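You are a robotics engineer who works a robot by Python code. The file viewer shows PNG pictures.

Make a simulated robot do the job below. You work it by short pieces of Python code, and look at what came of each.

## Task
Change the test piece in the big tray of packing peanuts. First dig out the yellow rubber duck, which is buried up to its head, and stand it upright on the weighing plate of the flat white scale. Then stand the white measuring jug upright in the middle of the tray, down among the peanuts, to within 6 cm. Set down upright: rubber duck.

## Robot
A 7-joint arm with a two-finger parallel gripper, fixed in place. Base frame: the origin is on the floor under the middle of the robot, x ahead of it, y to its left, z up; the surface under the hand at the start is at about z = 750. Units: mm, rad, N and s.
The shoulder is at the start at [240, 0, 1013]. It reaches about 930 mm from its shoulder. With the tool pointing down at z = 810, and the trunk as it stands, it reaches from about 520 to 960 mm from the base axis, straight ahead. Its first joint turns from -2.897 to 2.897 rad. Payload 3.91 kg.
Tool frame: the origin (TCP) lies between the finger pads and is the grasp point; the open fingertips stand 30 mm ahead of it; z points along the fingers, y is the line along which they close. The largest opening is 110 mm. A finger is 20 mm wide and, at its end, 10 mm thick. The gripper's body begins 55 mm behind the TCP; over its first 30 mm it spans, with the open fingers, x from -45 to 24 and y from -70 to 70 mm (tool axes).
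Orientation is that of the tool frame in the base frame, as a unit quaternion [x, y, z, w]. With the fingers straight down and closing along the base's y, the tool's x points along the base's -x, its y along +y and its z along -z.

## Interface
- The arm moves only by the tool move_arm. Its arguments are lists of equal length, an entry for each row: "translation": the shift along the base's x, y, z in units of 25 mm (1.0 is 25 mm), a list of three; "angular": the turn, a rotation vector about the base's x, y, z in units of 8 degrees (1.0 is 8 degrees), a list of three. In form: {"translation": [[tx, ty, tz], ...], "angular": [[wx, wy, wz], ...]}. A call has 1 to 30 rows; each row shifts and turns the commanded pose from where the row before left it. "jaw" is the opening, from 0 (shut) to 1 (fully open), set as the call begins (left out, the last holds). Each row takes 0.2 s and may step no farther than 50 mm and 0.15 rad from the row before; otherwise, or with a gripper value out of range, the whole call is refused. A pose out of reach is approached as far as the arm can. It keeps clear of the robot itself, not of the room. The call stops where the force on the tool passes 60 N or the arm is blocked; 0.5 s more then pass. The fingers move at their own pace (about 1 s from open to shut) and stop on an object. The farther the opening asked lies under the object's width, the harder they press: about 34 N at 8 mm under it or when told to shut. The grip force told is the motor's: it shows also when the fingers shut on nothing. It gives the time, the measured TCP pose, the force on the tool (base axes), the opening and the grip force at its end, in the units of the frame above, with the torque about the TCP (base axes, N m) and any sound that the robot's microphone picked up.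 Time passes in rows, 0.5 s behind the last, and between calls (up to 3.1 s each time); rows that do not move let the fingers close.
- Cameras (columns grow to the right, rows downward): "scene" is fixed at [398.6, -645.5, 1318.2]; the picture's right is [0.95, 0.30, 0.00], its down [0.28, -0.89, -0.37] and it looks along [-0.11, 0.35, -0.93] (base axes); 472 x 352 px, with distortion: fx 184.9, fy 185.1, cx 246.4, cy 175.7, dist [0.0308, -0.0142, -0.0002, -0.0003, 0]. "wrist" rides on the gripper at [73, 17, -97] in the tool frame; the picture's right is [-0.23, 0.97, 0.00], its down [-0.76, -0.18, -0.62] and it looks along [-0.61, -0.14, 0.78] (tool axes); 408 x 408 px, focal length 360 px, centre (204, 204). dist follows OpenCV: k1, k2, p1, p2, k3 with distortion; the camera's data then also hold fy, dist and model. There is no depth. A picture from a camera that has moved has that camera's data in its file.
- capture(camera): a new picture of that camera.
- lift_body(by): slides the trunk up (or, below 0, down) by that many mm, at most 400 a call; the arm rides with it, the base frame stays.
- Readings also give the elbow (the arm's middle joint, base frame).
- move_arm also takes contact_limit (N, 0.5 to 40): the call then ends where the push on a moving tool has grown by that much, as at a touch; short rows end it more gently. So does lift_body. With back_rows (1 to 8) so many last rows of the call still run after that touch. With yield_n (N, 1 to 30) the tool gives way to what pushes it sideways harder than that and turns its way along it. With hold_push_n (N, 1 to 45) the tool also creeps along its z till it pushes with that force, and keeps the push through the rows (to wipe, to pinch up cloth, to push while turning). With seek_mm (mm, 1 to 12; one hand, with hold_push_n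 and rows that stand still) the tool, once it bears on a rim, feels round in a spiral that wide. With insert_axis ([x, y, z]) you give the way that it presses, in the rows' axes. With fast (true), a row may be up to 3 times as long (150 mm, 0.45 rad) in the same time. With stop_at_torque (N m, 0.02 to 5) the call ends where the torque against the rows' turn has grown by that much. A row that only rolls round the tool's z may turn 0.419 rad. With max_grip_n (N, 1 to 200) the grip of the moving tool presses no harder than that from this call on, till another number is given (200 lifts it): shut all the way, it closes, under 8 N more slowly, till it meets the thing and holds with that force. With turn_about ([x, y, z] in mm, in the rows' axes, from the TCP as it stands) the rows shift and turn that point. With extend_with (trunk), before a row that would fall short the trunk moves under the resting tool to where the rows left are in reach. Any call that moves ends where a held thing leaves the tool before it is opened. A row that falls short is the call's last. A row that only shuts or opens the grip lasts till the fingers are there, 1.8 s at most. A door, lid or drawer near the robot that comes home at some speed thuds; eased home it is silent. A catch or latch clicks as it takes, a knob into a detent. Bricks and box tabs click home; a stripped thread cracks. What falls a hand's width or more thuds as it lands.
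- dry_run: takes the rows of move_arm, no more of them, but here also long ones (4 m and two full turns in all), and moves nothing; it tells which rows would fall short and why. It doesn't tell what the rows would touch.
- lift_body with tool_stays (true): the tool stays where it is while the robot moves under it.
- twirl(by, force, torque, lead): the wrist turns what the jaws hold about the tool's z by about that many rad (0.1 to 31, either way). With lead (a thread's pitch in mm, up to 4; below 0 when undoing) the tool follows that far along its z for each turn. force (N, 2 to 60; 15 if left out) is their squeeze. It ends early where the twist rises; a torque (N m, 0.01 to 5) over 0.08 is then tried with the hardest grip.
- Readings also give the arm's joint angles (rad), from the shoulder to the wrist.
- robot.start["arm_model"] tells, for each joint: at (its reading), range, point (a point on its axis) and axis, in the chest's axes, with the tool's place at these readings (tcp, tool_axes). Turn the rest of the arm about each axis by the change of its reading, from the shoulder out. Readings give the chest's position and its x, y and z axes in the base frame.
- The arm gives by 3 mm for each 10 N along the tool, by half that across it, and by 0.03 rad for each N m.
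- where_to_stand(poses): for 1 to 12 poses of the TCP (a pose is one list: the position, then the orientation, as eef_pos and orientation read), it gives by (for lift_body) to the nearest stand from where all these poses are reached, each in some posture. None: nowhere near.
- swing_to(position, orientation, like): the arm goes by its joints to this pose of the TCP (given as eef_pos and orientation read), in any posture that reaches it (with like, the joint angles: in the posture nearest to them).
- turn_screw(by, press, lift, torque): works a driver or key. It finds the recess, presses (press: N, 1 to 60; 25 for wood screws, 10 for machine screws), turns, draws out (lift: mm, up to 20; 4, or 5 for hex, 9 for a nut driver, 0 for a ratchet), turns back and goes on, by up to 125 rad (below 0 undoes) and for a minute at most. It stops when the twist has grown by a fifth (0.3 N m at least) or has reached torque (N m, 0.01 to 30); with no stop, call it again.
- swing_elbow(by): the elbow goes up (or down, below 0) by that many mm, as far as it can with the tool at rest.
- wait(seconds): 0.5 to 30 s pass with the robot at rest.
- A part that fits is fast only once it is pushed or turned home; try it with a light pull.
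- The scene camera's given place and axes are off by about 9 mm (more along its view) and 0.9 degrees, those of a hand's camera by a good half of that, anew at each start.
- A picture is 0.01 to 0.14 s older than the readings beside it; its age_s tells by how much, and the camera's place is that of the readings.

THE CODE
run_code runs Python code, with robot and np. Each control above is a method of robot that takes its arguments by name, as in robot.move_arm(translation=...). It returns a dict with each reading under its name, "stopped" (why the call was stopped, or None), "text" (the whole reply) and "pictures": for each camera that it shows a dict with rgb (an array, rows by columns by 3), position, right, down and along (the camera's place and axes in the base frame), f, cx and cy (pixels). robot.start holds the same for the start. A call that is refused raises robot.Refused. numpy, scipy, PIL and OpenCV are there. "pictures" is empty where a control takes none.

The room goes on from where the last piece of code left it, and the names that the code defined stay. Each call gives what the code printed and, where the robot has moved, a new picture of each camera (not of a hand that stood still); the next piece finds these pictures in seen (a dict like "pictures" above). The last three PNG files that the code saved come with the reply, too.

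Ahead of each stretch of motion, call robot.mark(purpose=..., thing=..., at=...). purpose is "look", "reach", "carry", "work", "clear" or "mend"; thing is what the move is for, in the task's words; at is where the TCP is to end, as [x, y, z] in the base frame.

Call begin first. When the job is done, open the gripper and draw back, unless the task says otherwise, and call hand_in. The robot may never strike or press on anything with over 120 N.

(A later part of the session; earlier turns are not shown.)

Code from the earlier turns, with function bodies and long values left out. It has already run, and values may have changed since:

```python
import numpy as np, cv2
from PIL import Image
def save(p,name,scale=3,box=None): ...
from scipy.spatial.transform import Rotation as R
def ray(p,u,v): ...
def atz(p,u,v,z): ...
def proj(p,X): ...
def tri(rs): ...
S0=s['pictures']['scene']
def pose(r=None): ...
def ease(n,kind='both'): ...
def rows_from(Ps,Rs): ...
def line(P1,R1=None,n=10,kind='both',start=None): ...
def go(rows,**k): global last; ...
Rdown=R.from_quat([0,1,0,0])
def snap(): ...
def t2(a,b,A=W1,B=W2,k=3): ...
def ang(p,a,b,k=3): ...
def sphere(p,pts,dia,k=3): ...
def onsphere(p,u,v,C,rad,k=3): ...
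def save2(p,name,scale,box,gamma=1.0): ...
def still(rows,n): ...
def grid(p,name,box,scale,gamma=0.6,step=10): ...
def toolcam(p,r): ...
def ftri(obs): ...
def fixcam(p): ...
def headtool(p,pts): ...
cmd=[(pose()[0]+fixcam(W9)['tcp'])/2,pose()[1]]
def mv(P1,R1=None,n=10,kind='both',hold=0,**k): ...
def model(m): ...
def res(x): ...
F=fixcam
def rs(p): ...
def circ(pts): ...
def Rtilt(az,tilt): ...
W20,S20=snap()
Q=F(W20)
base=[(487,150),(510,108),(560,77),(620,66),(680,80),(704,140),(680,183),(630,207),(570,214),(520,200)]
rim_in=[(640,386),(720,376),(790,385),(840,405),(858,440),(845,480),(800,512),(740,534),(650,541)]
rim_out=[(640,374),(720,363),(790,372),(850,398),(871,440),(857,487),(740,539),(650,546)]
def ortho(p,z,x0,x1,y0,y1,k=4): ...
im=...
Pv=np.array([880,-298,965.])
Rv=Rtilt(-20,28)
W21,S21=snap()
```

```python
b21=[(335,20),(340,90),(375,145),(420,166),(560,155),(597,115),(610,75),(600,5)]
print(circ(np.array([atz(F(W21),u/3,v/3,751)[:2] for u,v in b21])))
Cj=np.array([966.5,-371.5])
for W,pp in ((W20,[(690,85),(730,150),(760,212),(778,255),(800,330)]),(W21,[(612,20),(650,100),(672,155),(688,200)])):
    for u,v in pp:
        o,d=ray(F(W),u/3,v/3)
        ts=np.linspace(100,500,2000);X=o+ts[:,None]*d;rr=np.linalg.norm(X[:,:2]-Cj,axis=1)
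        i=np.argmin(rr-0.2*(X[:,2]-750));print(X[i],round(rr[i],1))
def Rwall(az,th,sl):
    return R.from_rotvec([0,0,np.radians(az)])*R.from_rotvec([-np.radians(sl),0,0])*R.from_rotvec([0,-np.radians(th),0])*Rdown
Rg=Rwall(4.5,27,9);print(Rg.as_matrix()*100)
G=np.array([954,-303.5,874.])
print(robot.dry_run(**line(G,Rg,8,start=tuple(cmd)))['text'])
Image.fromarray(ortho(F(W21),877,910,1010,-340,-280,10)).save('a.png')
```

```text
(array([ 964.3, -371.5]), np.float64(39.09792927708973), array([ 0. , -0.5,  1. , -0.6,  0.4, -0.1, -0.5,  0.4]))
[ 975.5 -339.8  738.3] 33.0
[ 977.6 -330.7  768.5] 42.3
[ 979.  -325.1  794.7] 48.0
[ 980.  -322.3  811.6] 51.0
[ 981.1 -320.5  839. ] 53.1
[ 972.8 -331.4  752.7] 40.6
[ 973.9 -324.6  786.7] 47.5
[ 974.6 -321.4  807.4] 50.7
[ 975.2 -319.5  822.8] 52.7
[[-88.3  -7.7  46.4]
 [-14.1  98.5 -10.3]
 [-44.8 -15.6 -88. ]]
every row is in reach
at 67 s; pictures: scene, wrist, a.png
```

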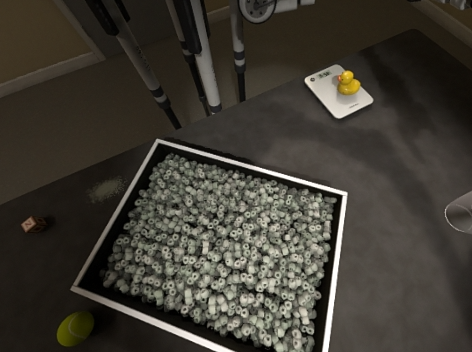

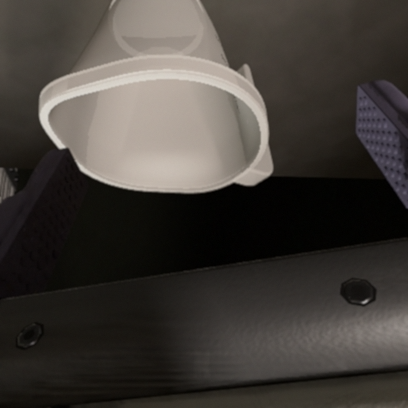

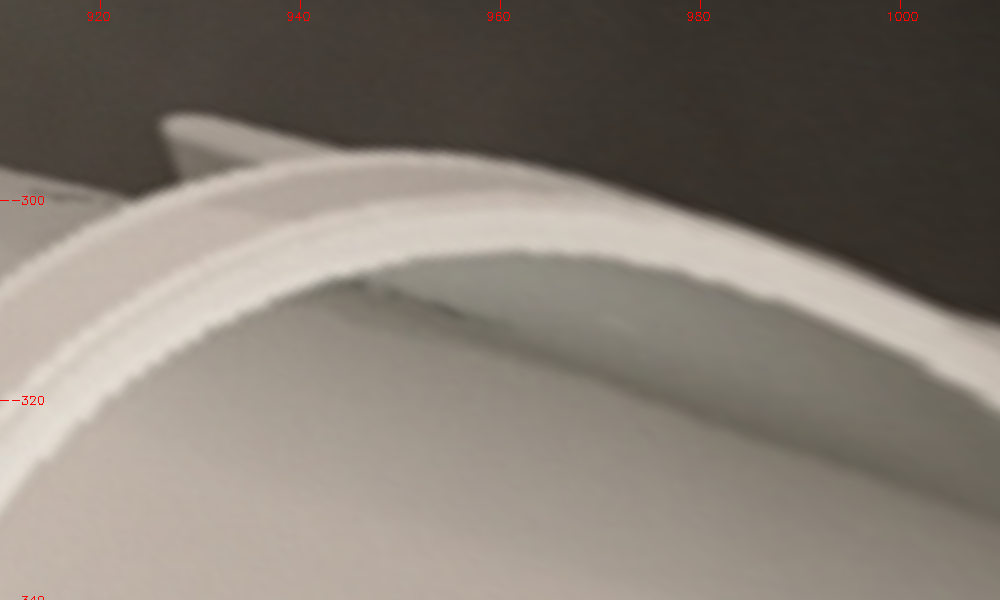

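```python
Rg=Rwall(4.5,27,10)
G=np.array([955,-304,874.])
Pp=G-Rg.apply([0,0,52])
robot.mark(purpose="reach",thing="white measuring jug",at=G.tolist())
r=mv(Pp,Rg,7,jaw=0.42)
W22,S22=snap()
save2(W22,'a.png',3,None,1.0)
Image.fromarray(ortho(F(W22),877,860,1080,-450,-270,5)).save('b.png')
```

```text
time: 69.2
eef_pos: [932.6, -296.0, 919.9]
orientation: [-0.059, 0.966, -0.079, 0.237]
wrist_force: [0.5, 0.7, 0.3]
moment: [-0.01, 0.01, 0.02]
opening: 61.5
finger_force: 0.1
joint angles: [-0.093, 1.703, 1.541, 1.028, 1.794, 1.274, 2.044]
elbow: [597.0, -2.6, 1060.7]
joints allow a turn about the tool's z of: [0.873, -5.236]
trunk travel left (down, up): [-528.0, 155.0]
chest position: [139.6, 0.0, 1014.0]
chest axes: [[1.0, 0.0, -0.0001], [0.0, 1.0, 0.0], [0.0001, 0.0, 1.0]]
at 70 s; pictures: scene, wrist, a.png, b.png
```

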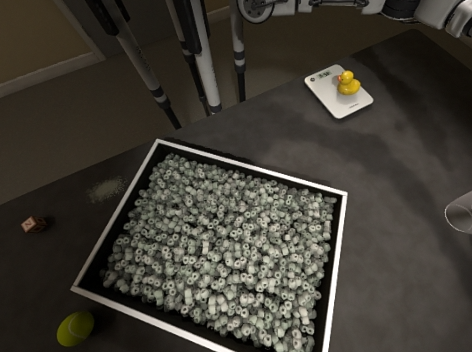

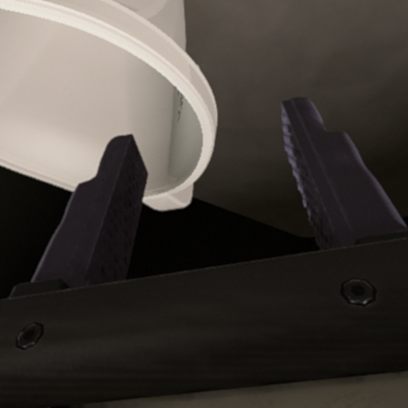

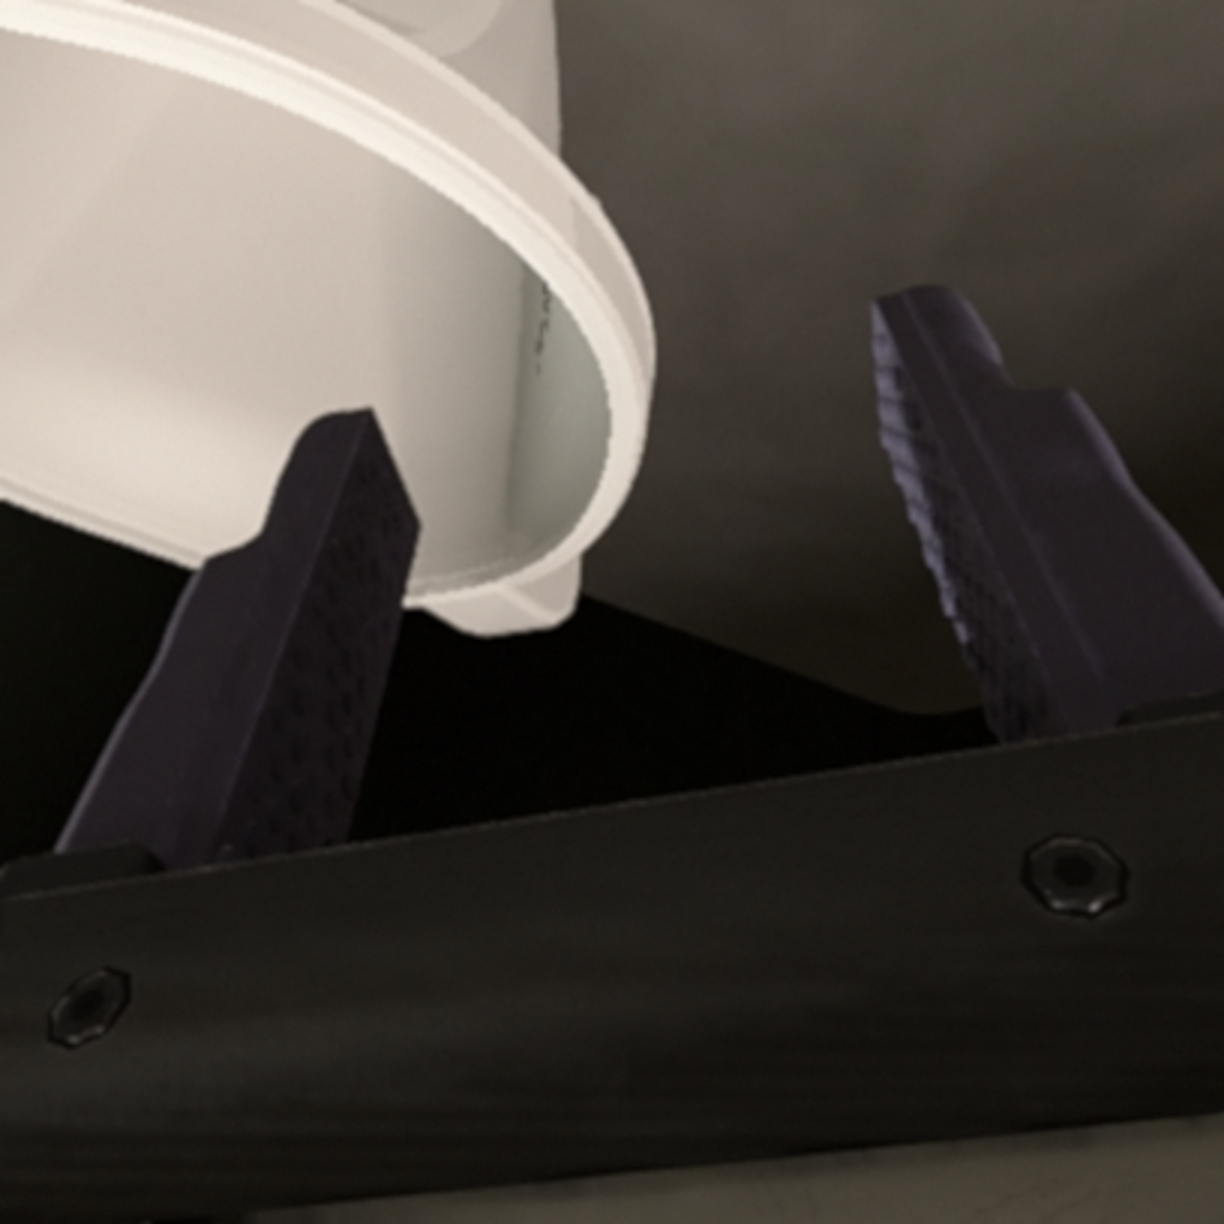

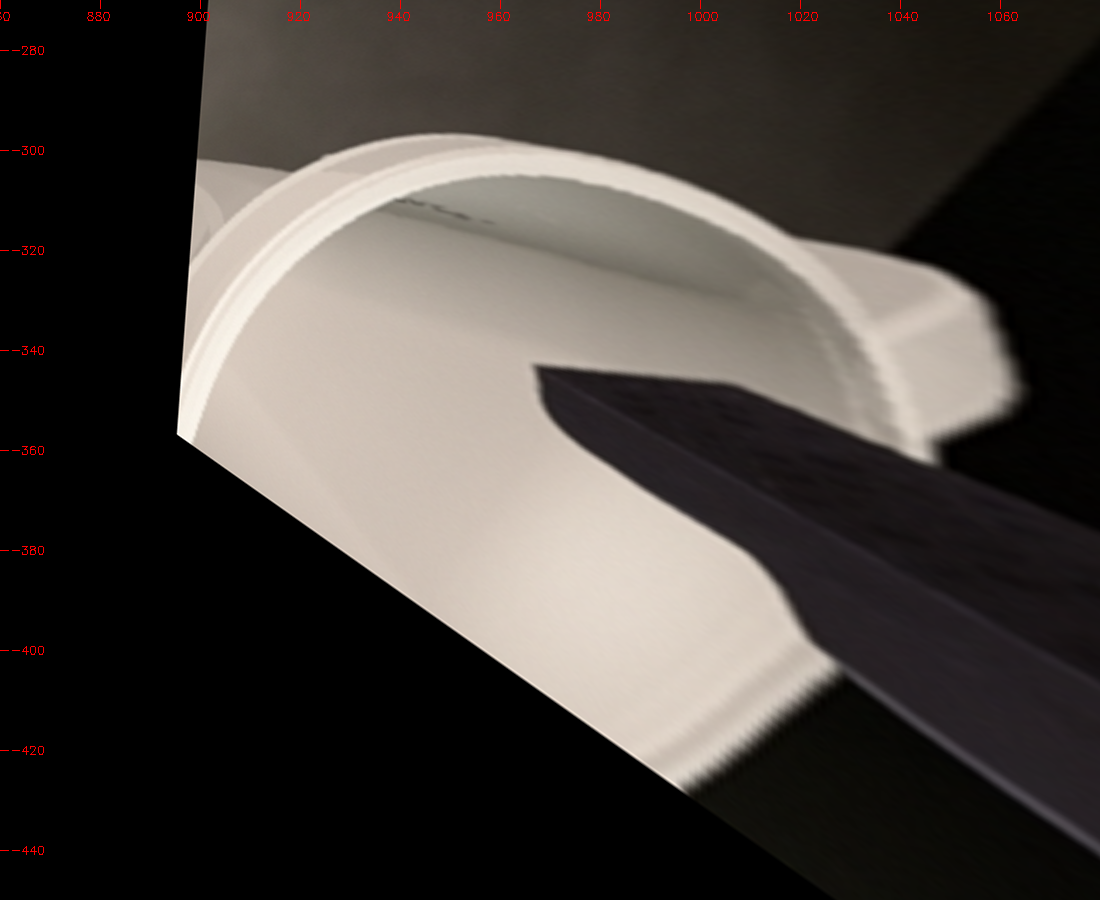

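```python
for u,v in ((553,0),(559,80),(562,155)):
    o,d=ray(F(W22),u/3,v/3)
    ts=np.linspace(100,500,2000);X=o+ts[:,None]*d;rr=np.linalg.norm(X[:,:2]-[965,-370],axis=1)
    i=np.argmin(rr-0.2*(X[:,2]-750));print(X[i],round(rr[i],1))
Rg=Rwall(4.5,27,11)
G=np.array([955,-303.3,874.])
robot.mark(purpose="reach",thing="white measuring jug",at=G.tolist())
r=mv(G,Rg,10,'lin',jaw=0.28,contact_limit=4)
W23,S23=snap()
save2(W23,'a.png',3,None,1.0)
```

```text
[ 966.8 -322.3  787.1] 47.8
[ 967.3 -319.3  807.3] 50.7
[ 967.9 -317.3  824.6] 52.7
time: 72.1
eef_pos: [956.2, -303.2, 873.8]
orientation: [-0.061, 0.966, -0.087, 0.237]
wrist_force: [0.0, 0.3, 0.0]
moment: [-0.01, 0.02, 0.0]
opening: 31.3
finger_force: 0.1
joint angles: [-0.035, 1.635, 1.569, 0.901, 1.815, 1.189, 2.098]
elbow: [600.3, -21.0, 1036.0]
joints allow a turn about the tool's z of: [0.873, -5.236]
trunk travel left (down, up): [-528.0, 155.0]
chest position: [139.5, 0.0, 1014.1]
chest axes: [[1.0, 0.0, 0.0], [0.0, 1.0, 0.0], [0.0, 0.0, 1.0]]
at 72 s; pictures: scene, wrist, a.png
```

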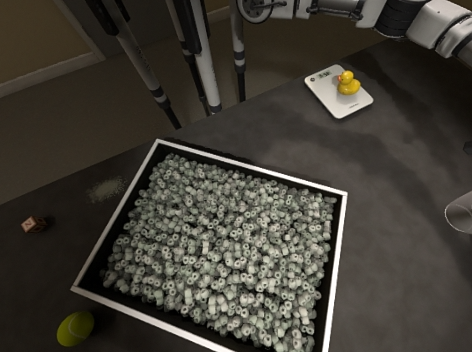

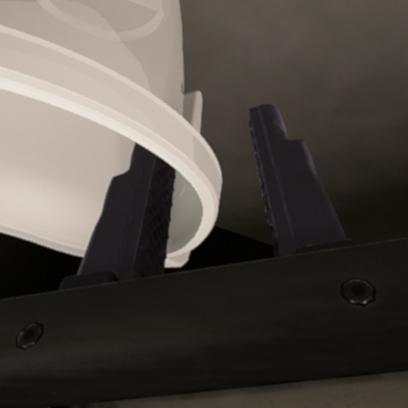

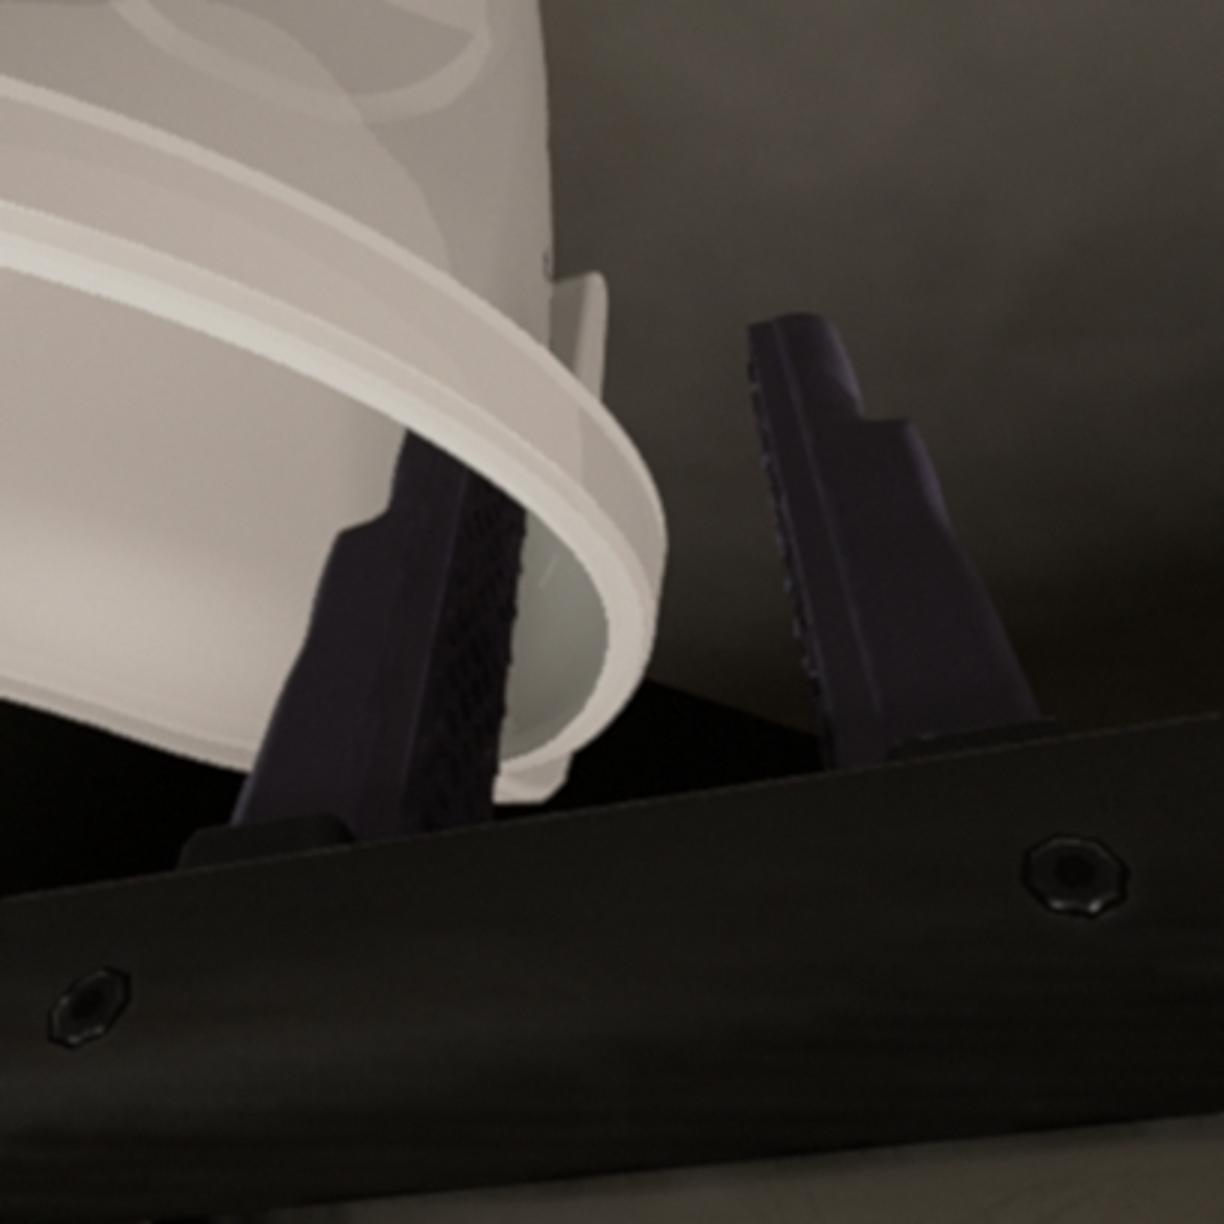

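```python
q=F(W23)
for u,v in ((540,0),(548,100),(553,200),(553,280),(550,340)):
    o,d=ray(q,u/3,v/3)
    ts=np.linspace(50,500,2000);X=o+ts[:,None]*d;rr=np.linalg.norm(X[:,:2]-[965,-370],axis=1)
    i=np.argmin(rr-0.12*(X[:,2]-750));print(X[i],round(rr[i],1),q['Rtool'].inv().apply(X[i]-q['tcp']))
for u,v,z in ((608,630,877),(655,620,877),(666,540,867)):
    X=atz(q,u/3,v/3,z);print(X,q['Rtool'].inv().apply(X-q['tcp']))
def stretch(p,name,box,scale,lo,hi):
    a=np.clip((np.asarray(p['rgb']).astype(float)-lo)/(hi-lo),0,1)*255;save({'rgb':a},name,scale,box)
stretch(W23,'a.png',(140,130,250,280),8,70,210)
stretch(W22,'b.png',(100,50,240,220),7,110,250)
```

```text
[ 972.4 -330.   762.5] 40.7 [ 37.9  -5.5 109. ]
[ 972.8 -326.1  784.6] 44.5 [27.1 -6.1 89.3]
[ 973.1 -323.1  804.7] 47.6 [17.3 -7.2 71.5]
[ 973.4 -321.5  819.3] 49.2 [10.2 -8.5 58.7]
[ 973.7 -320.8  829.7] 49.9 [ 5.3 -9.9 49.6]
[ 964.5 -307.   877. ] [-9.9 -5.   2.1]
[ 961.  -301.3  877. ] [-7.8  0.9 -0.3]
[ 961.2 -300.8  867. ] [-3.5  3.3  8.4]
at 72 s; pictures: a.png, b.png
```

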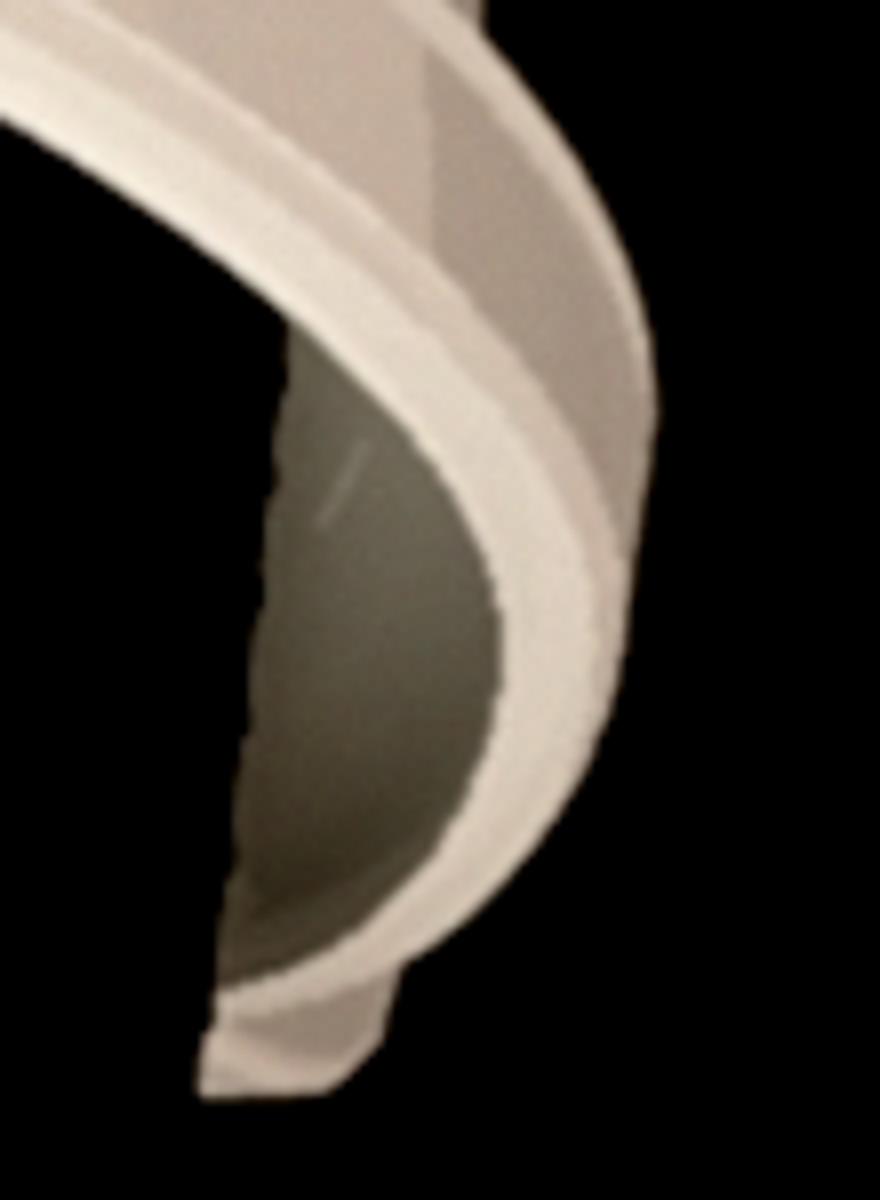

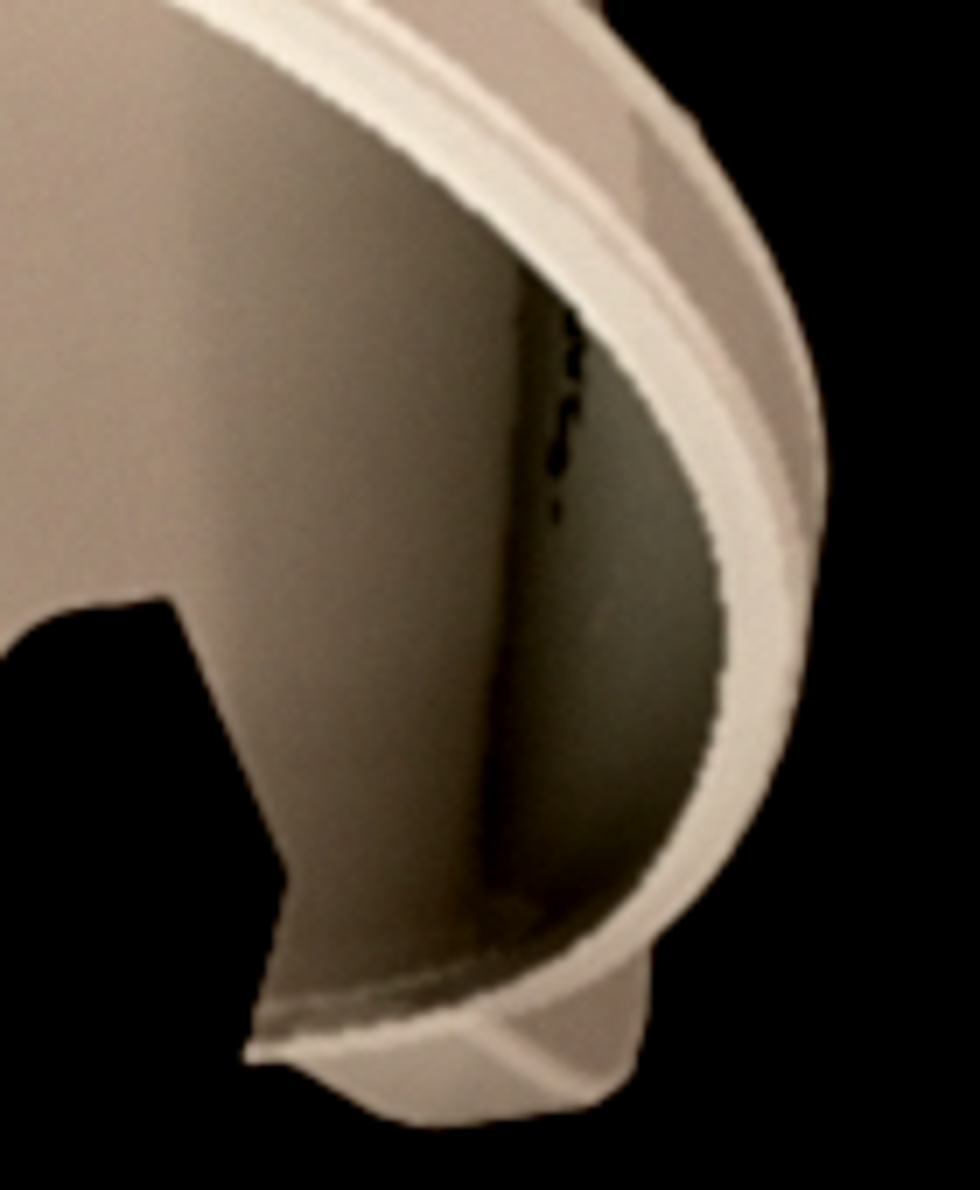

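```python
Rg=Rwall(4.5,27,17)
G=np.array([955,-304.3,874.])
robot.mark(purpose="reach",thing="white measuring jug",at=G.tolist())
r=mv(G,Rg,3,'lin',hold=4,jaw=0.0,max_grip_n=30)
W24,S24=snap()
save2(W24,'a.png',3,None,1.0)
```

```text
time: 73.7
eef_pos: [955.3, -304.6, 875.3]
orientation: [-0.072, 0.959, -0.135, 0.238]
wrist_force: [0.1, 0.2, 0.6]
mean force: [0.31, -0.02, 0.26]
moment: [0.0, -0.01, 0.03]
opening: 11.3
finger_force: 28.6
joint angles: [-0.087, 1.599, 1.506, 0.967, 1.833, 1.141, 2.065]
elbow: [599.3, -4.9, 1022.5]
joints allow a turn about the tool's z of: [0.873, -5.236]
trunk travel left (down, up): [-528.0, 155.0]
chest position: [139.5, 0.0, 1013.7]
chest axes: [[1.0, 0.0, 0.0], [0.0, 1.0, 0.0], [0.0, 0.0, 1.0]]
at 74 s; pictures: scene, wrist, a.png
```

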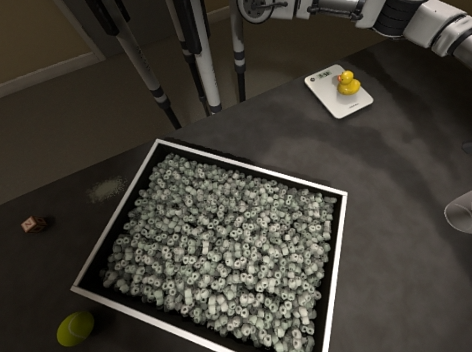

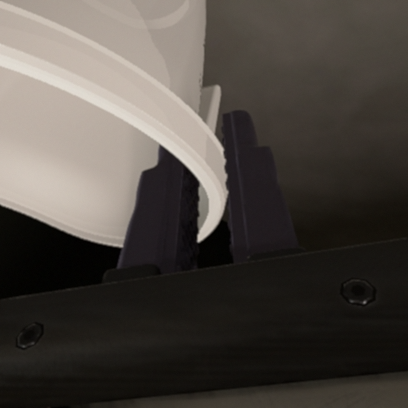

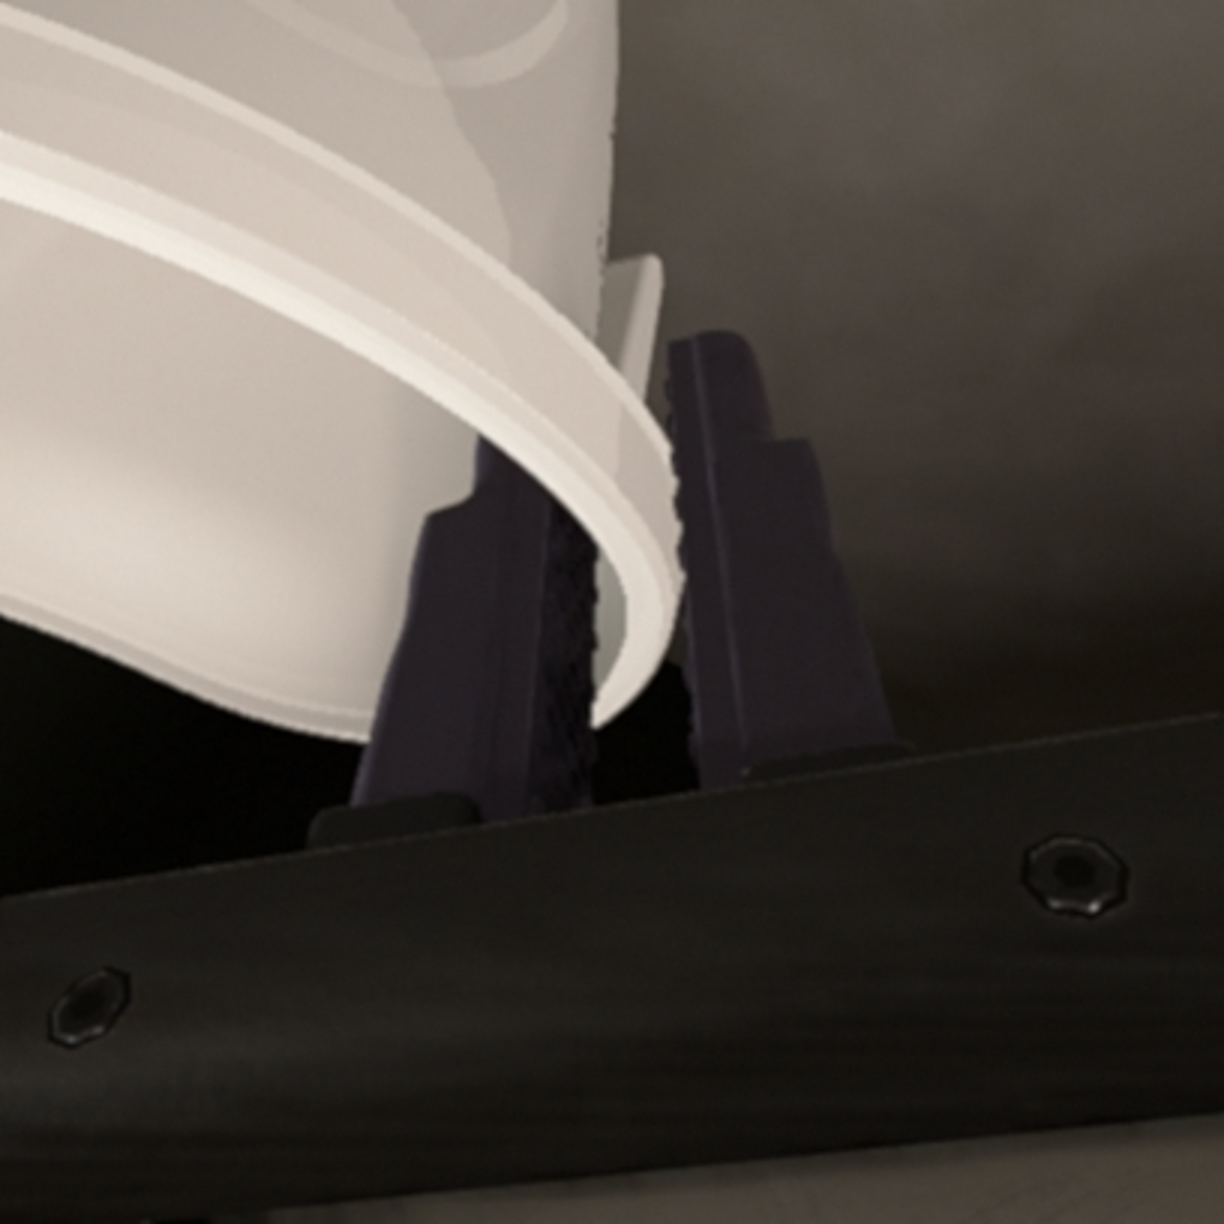

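```python
Rz=lambda d:R.from_rotvec([0,0,np.radians(d)])
Jt=Rg.inv().apply(np.array([965,-371.5,750])-G)
Rf=Rz(-55)*Rg;Pf=np.array([333,-632,765])-Rf.apply(Jt);print(Pf)
robot.mark(purpose="carry",thing="white measuring jug",at=Pf.tolist())
P0=cmd[0].copy()
def bez(P0,Pc,P1,R0,R1,n,kind='both'):
    e=ease(n,kind);rv=(R1*R0.inv()).as_rotvec();Pc=np.array(Pc,float);P1=np.array(P1,float)
    return rows_from([(1-t)**2*P0+2*t*(1-t)*Pc+t*t*P1 for t in e],[R.from_rotvec(rv*t)*R0 for t in e])
P1=P0+[-22,-6,65]
r=go(still(bez(P0,P0+[0,0,35],P1,Rg,Rg,7),2));cmd[:]=[P1,Rg] if not r['stopped'] else pose(r)
W25,S25=snap()
save2(W25,'a.png',3,None,1.0)
```

```text
[ 382.3 -585.3  889. ]
time: 75.8
eef_pos: [934.6, -307.7, 938.1]
orientation: [-0.074, 0.959, -0.137, 0.237]
wrist_force: [0.5, -0.6, -1.4]
mean force: [-0.23, -0.51, -1.15]
moment: [0.09, 0.06, -0.02]
opening: 11.2
finger_force: 27.8
joint angles: [-0.115, 1.688, 1.468, 1.047, 1.789, 1.229, 2.021]
elbow: [598.0, 9.3, 1059.7]
joints allow a turn about the tool's z of: [0.873, -5.411]
trunk travel left (down, up): [-528.0, 155.0]
chest position: [139.6, -0.1, 1013.7]
chest axes: [[1.0, 0.0, -0.0001], [0.0, 1.0, 0.0001], [0.0001, -0.0001, 1.0]]
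at 76 s; pictures: scene, wrist, a.png
```

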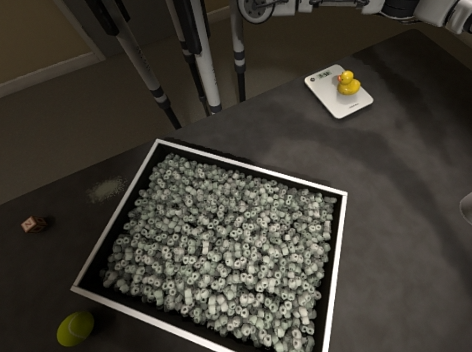

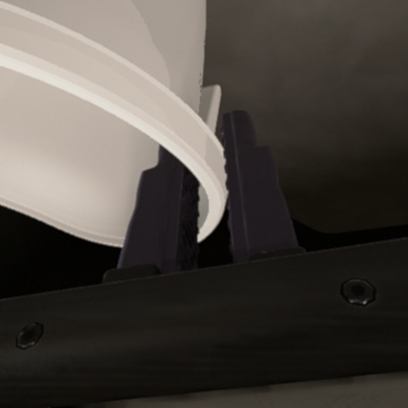

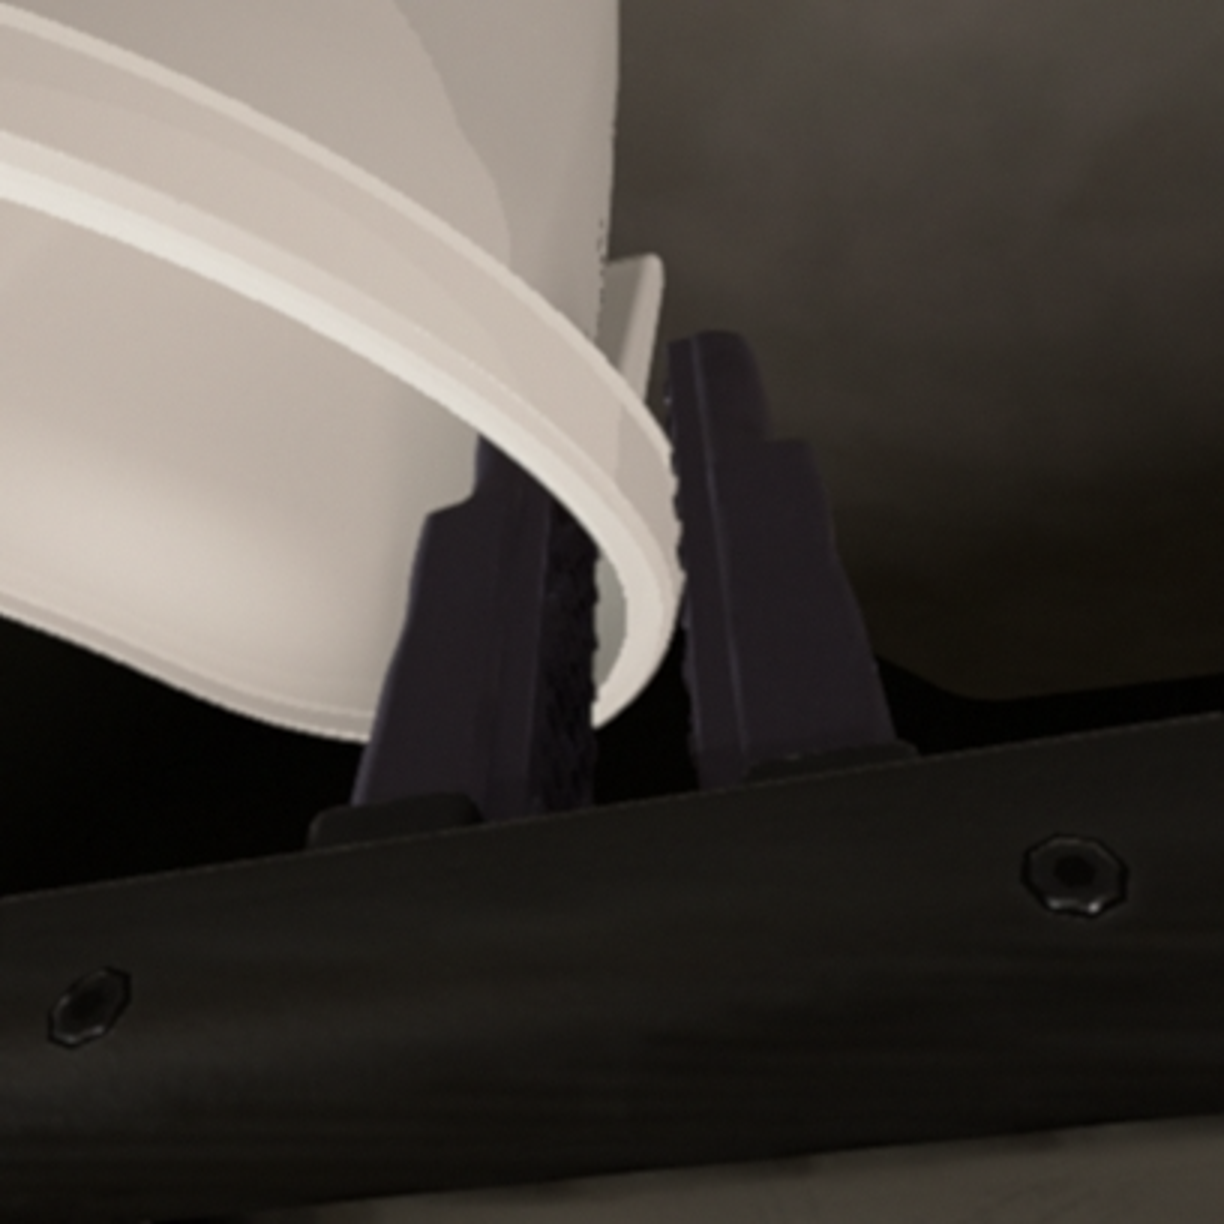

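```python
for W,pp in ((W23,[(115,5),(200,68),(300,112),(370,122),(450,103),(492,45)]),(W24,[(250,5),(330,52),(410,82),(480,86),(540,62),(568,5)])):
    print(circ(np.array([atz(F(W),u/3,v/3,751)[:2] for u,v in pp]))[:2])
Ph=np.array([Pf[0],Pf[1],985.])
rows=bez(cmd[0],[770,-450,1060],Ph,cmd[1],Rf,22)
print(np.round(cmd[0]+25*np.cumsum(rows['translation'],0)))
d=robot.dry_run(**rows)['text'];print(d)
if d.startswith('every'):
    robot.mark(purpose="carry",thing="white measuring jug",at=Pf.tolist())
    r=go(rows);cmd[:]=[Ph,Rf] if not r['stopped'] else pose(r)
    W26,S26=snap()
    save2(W26,'a.png',3,None,1.0);save2(S26,'b.png',3,None,0.9)
```

```text
(array([ 966.8, -374.2]), np.float64(38.9983333187648))
(array([ 969.1, -372.9]), np.float64(36.882380866847654))
[[ 931. -312.  940.]
 [ 926. -316.  944.]
 [ 918. -323.  950.]
 [ 906. -332.  957.]
 [ 890. -344.  966.]
 [ 870. -358.  975.]
 [ 846. -374.  984.]
 [ 819. -392.  993.]
 [ 787. -410. 1001.]
 [ 752. -429. 1007.]
 [ 714. -449. 1011.]
 [ 674. -468. 1013.]
 [ 632. -488. 1014.]
 [ 590. -506. 1012.]
 [ 549. -523. 1009.]
 [ 509. -538. 1005.]
 [ 474. -552. 1000.]
 [ 442. -564.  996.]
 [ 417. -573.  991.]
 [ 398. -580.  988.]
 [ 386. -584.  986.]
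 [ 382. -585.  985.]]
every row is in reach
time: 80.6
eef_pos: [380.7, -583.8, 984.8]
orientation: [0.376, 0.886, -0.229, 0.148]
wrist_force: [-0.4, 0.7, -1.6]
moment: [0.06, -0.04, 0.01]
opening: 11.3
finger_force: 27.6
joint angles: [0.408, 1.833, 1.407, 1.754, 1.684, 1.297, 1.71]
elbow: [544.0, -171.2, 1109.5]
joints allow a turn about the tool's z of: [1.222, -5.061]
trunk travel left (down, up): [-528.0, 155.0]
chest position: [139.5, -0.1, 1013.6]
chest axes: [[1.0, 0.0, 0.0], [0.0, 1.0, 0.0001], [0.0, -0.0001, 1.0]]
at 81 s; pictures: scene, wrist, a.png, b.png
```

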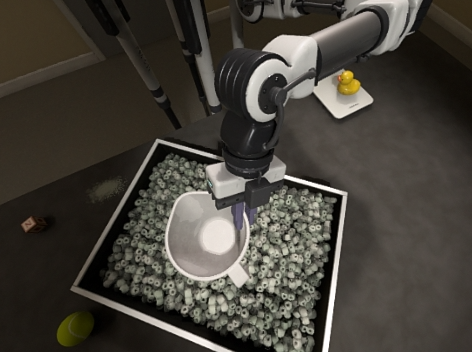

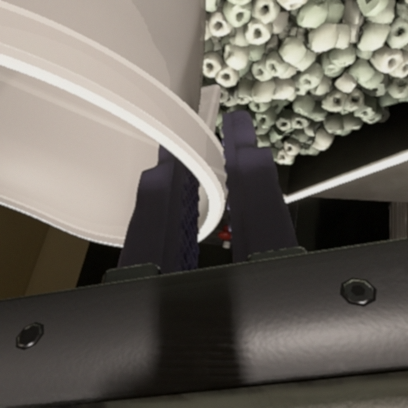

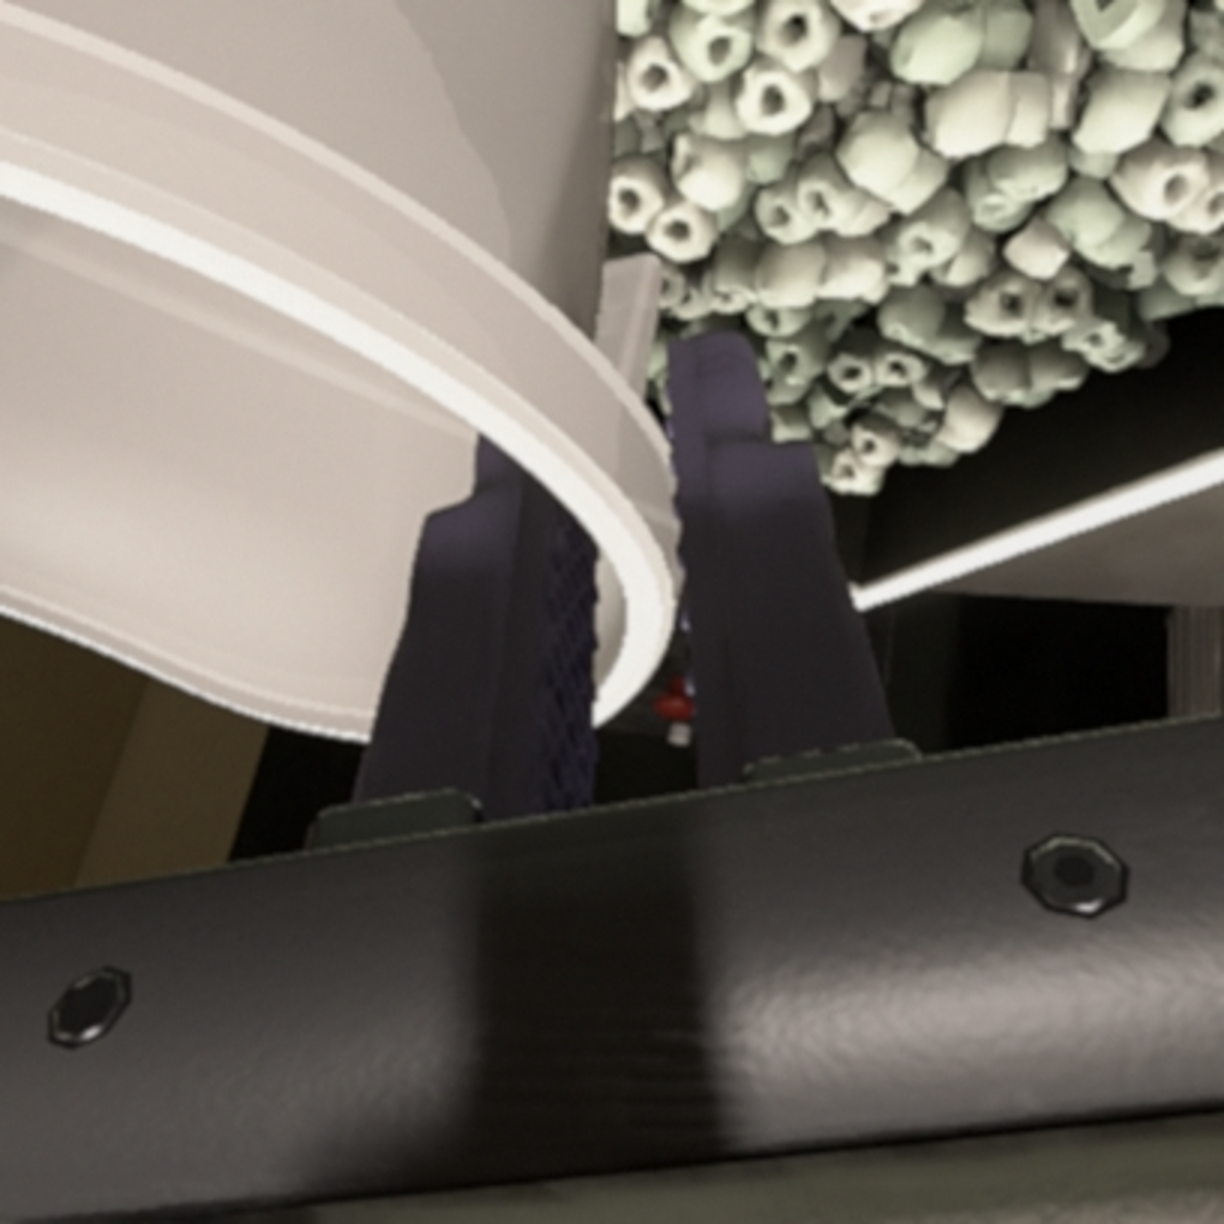

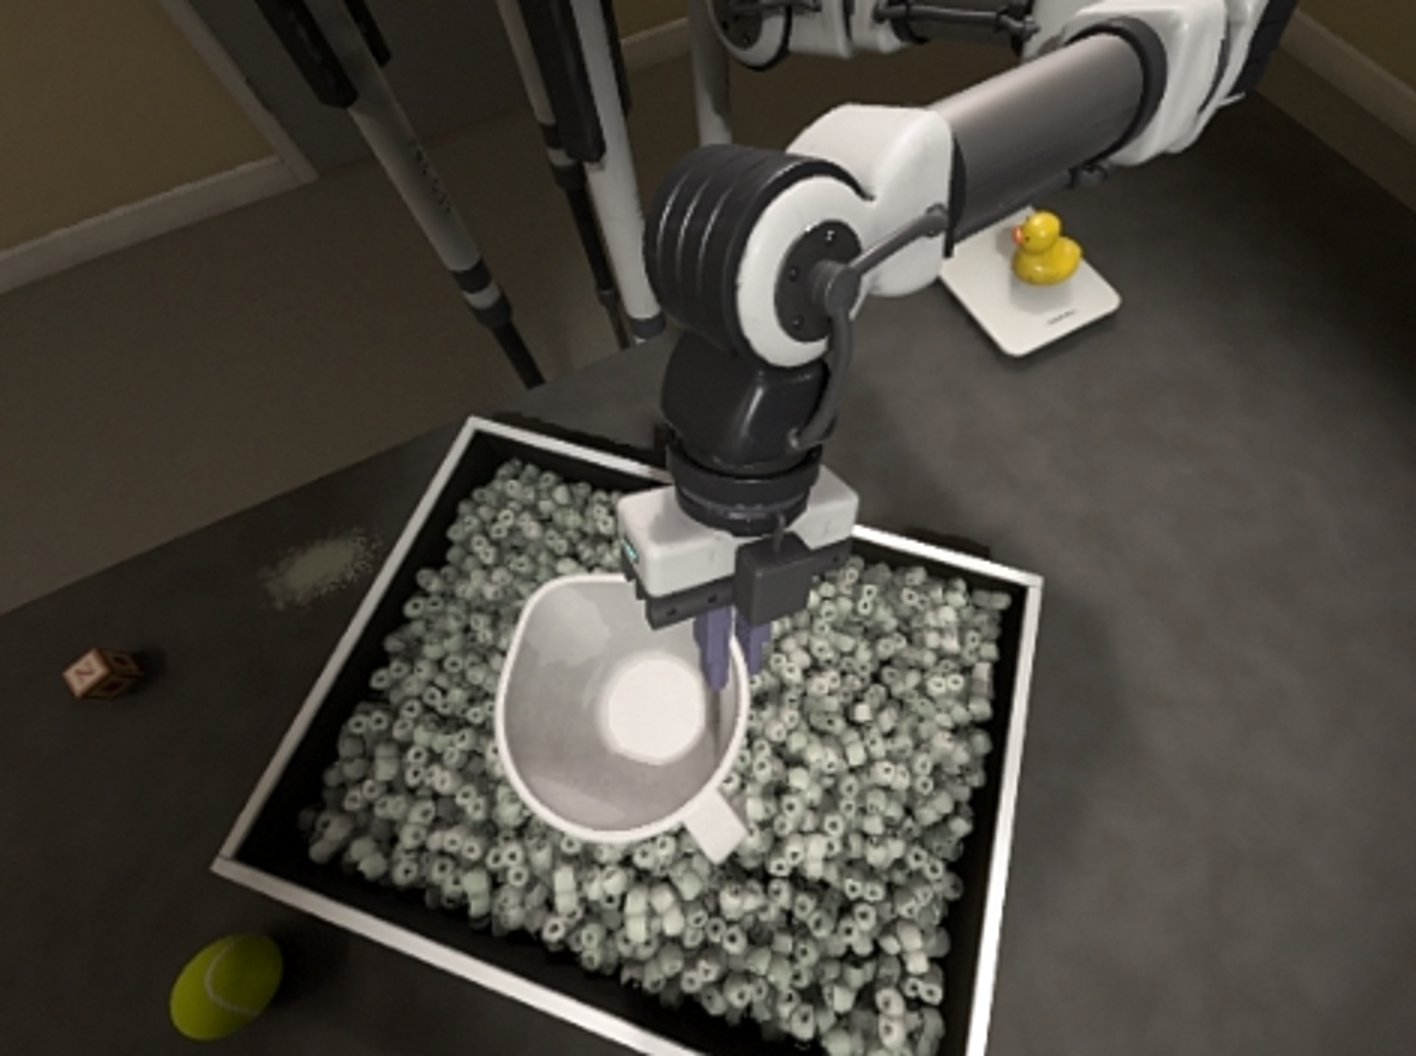

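```python
print('bottom',circ(np.array([atz(S26,u/3,v/3,864)[:2] for u,v in [(607,712),(622,672),(655,659),(690,674),(705,712),(690,750),(655,765),(620,750)]]))[:2])
print('rim',circ(np.array([atz(S26,u/3,v/3,988)[:2] for u,v in [(496,715),(508,775),(550,824),(612,843),(670,829),(730,772),(750,705),(742,660)]])))
print('c4',atz(F(W26),860/3,588/3,841.3))
print('tcp in scene',proj(S26,cmd[0])*3)
print('far wall outer',atz(S0,212/3,868/3,841),atz(S0,650/3,1055/3,841))
```

```text
bottom (array([ 328.6, -639.6]), np.float64(38.680584510421966))
rim (array([ 328.6, -641.1]), np.float64(71.04012537305688), array([ 0.4, -0.1, -0.3, -0. , -0. ,  0.2,  0.5, -0.6]))
c4 [ 589.6 -818.4  841.3]
tcp in scene [[743.6 634.5]]
far wall outer [  53.9 -839.3  841. ] [ 399.1 -843.2  841. ]
at 81 s; pictures: none, as the robot has not moved
```

```python
Pd=np.array([Pf[0]+3,Pf[1]+2,880.])
robot.mark(purpose="carry",thing="white measuring jug",at=Pd.tolist())
r=mv([Pd[0],Pd[1],955],Rf,4)
r=mv(Pd,Rf,20,'lin',hold=2,contact_limit=5)
W27,S27=snap()
save2(W27,'a.png',3,None,1.0);save2(S27,'b.png',3,None,0.9)
```

```text
time: 81.7
eef_pos: [386.7, -582.0, 955.1]
orientation: [0.379, 0.884, -0.23, 0.147]
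wrist_force: [-0.6, -0.9, -0.4]
moment: [0.03, -0.02, 0.0]
opening: 11.2
finger_force: 27.8
joint angles: [0.389, 1.794, 1.45, 1.784, 1.73, 1.253, 1.705]
elbow: [548.9, -165.3, 1095.5]
joints allow a turn about the tool's z of: [1.222, -5.061]
trunk travel left (down, up): [-528.0, 155.0]
chest position: [139.5, 0.0, 1013.6]
chest axes: [[1.0, 0.0, -0.0001], [0.0, 1.0, 0.0001], [0.0001, -0.0001, 1.0]]
time: 85.7
eef_pos: [386.8, -582.1, 898.6]
orientation: [0.377, 0.884, -0.235, 0.146]
wrist_force: [0.6, 0.0, 1.8]
moment: [-0.08, 0.04, -0.02]
opening: 11.3
finger_force: 28.0
joint angles: [0.38, 1.714, 1.527, 1.829, 1.841, 1.194, 1.656]
elbow: [554.8, -165.2, 1065.4]
joints allow a turn about the tool's z of: [1.396, -5.236]
trunk travel left (down, up): [-528.0, 154.0]
chest position: [139.5, 0.1, 1013.8]
chest axes: [[1.0, 0.0, 0.0], [0.0, 1.0, -0.0001], [0.0, 0.0001, 1.0]]
stopped in row 17: the force on the tool changed by as much as was asked; the commanded pose now lies on the row's line, as far along as the tool got
at 86 s; pictures: scene, wrist, a.png, b.png
```

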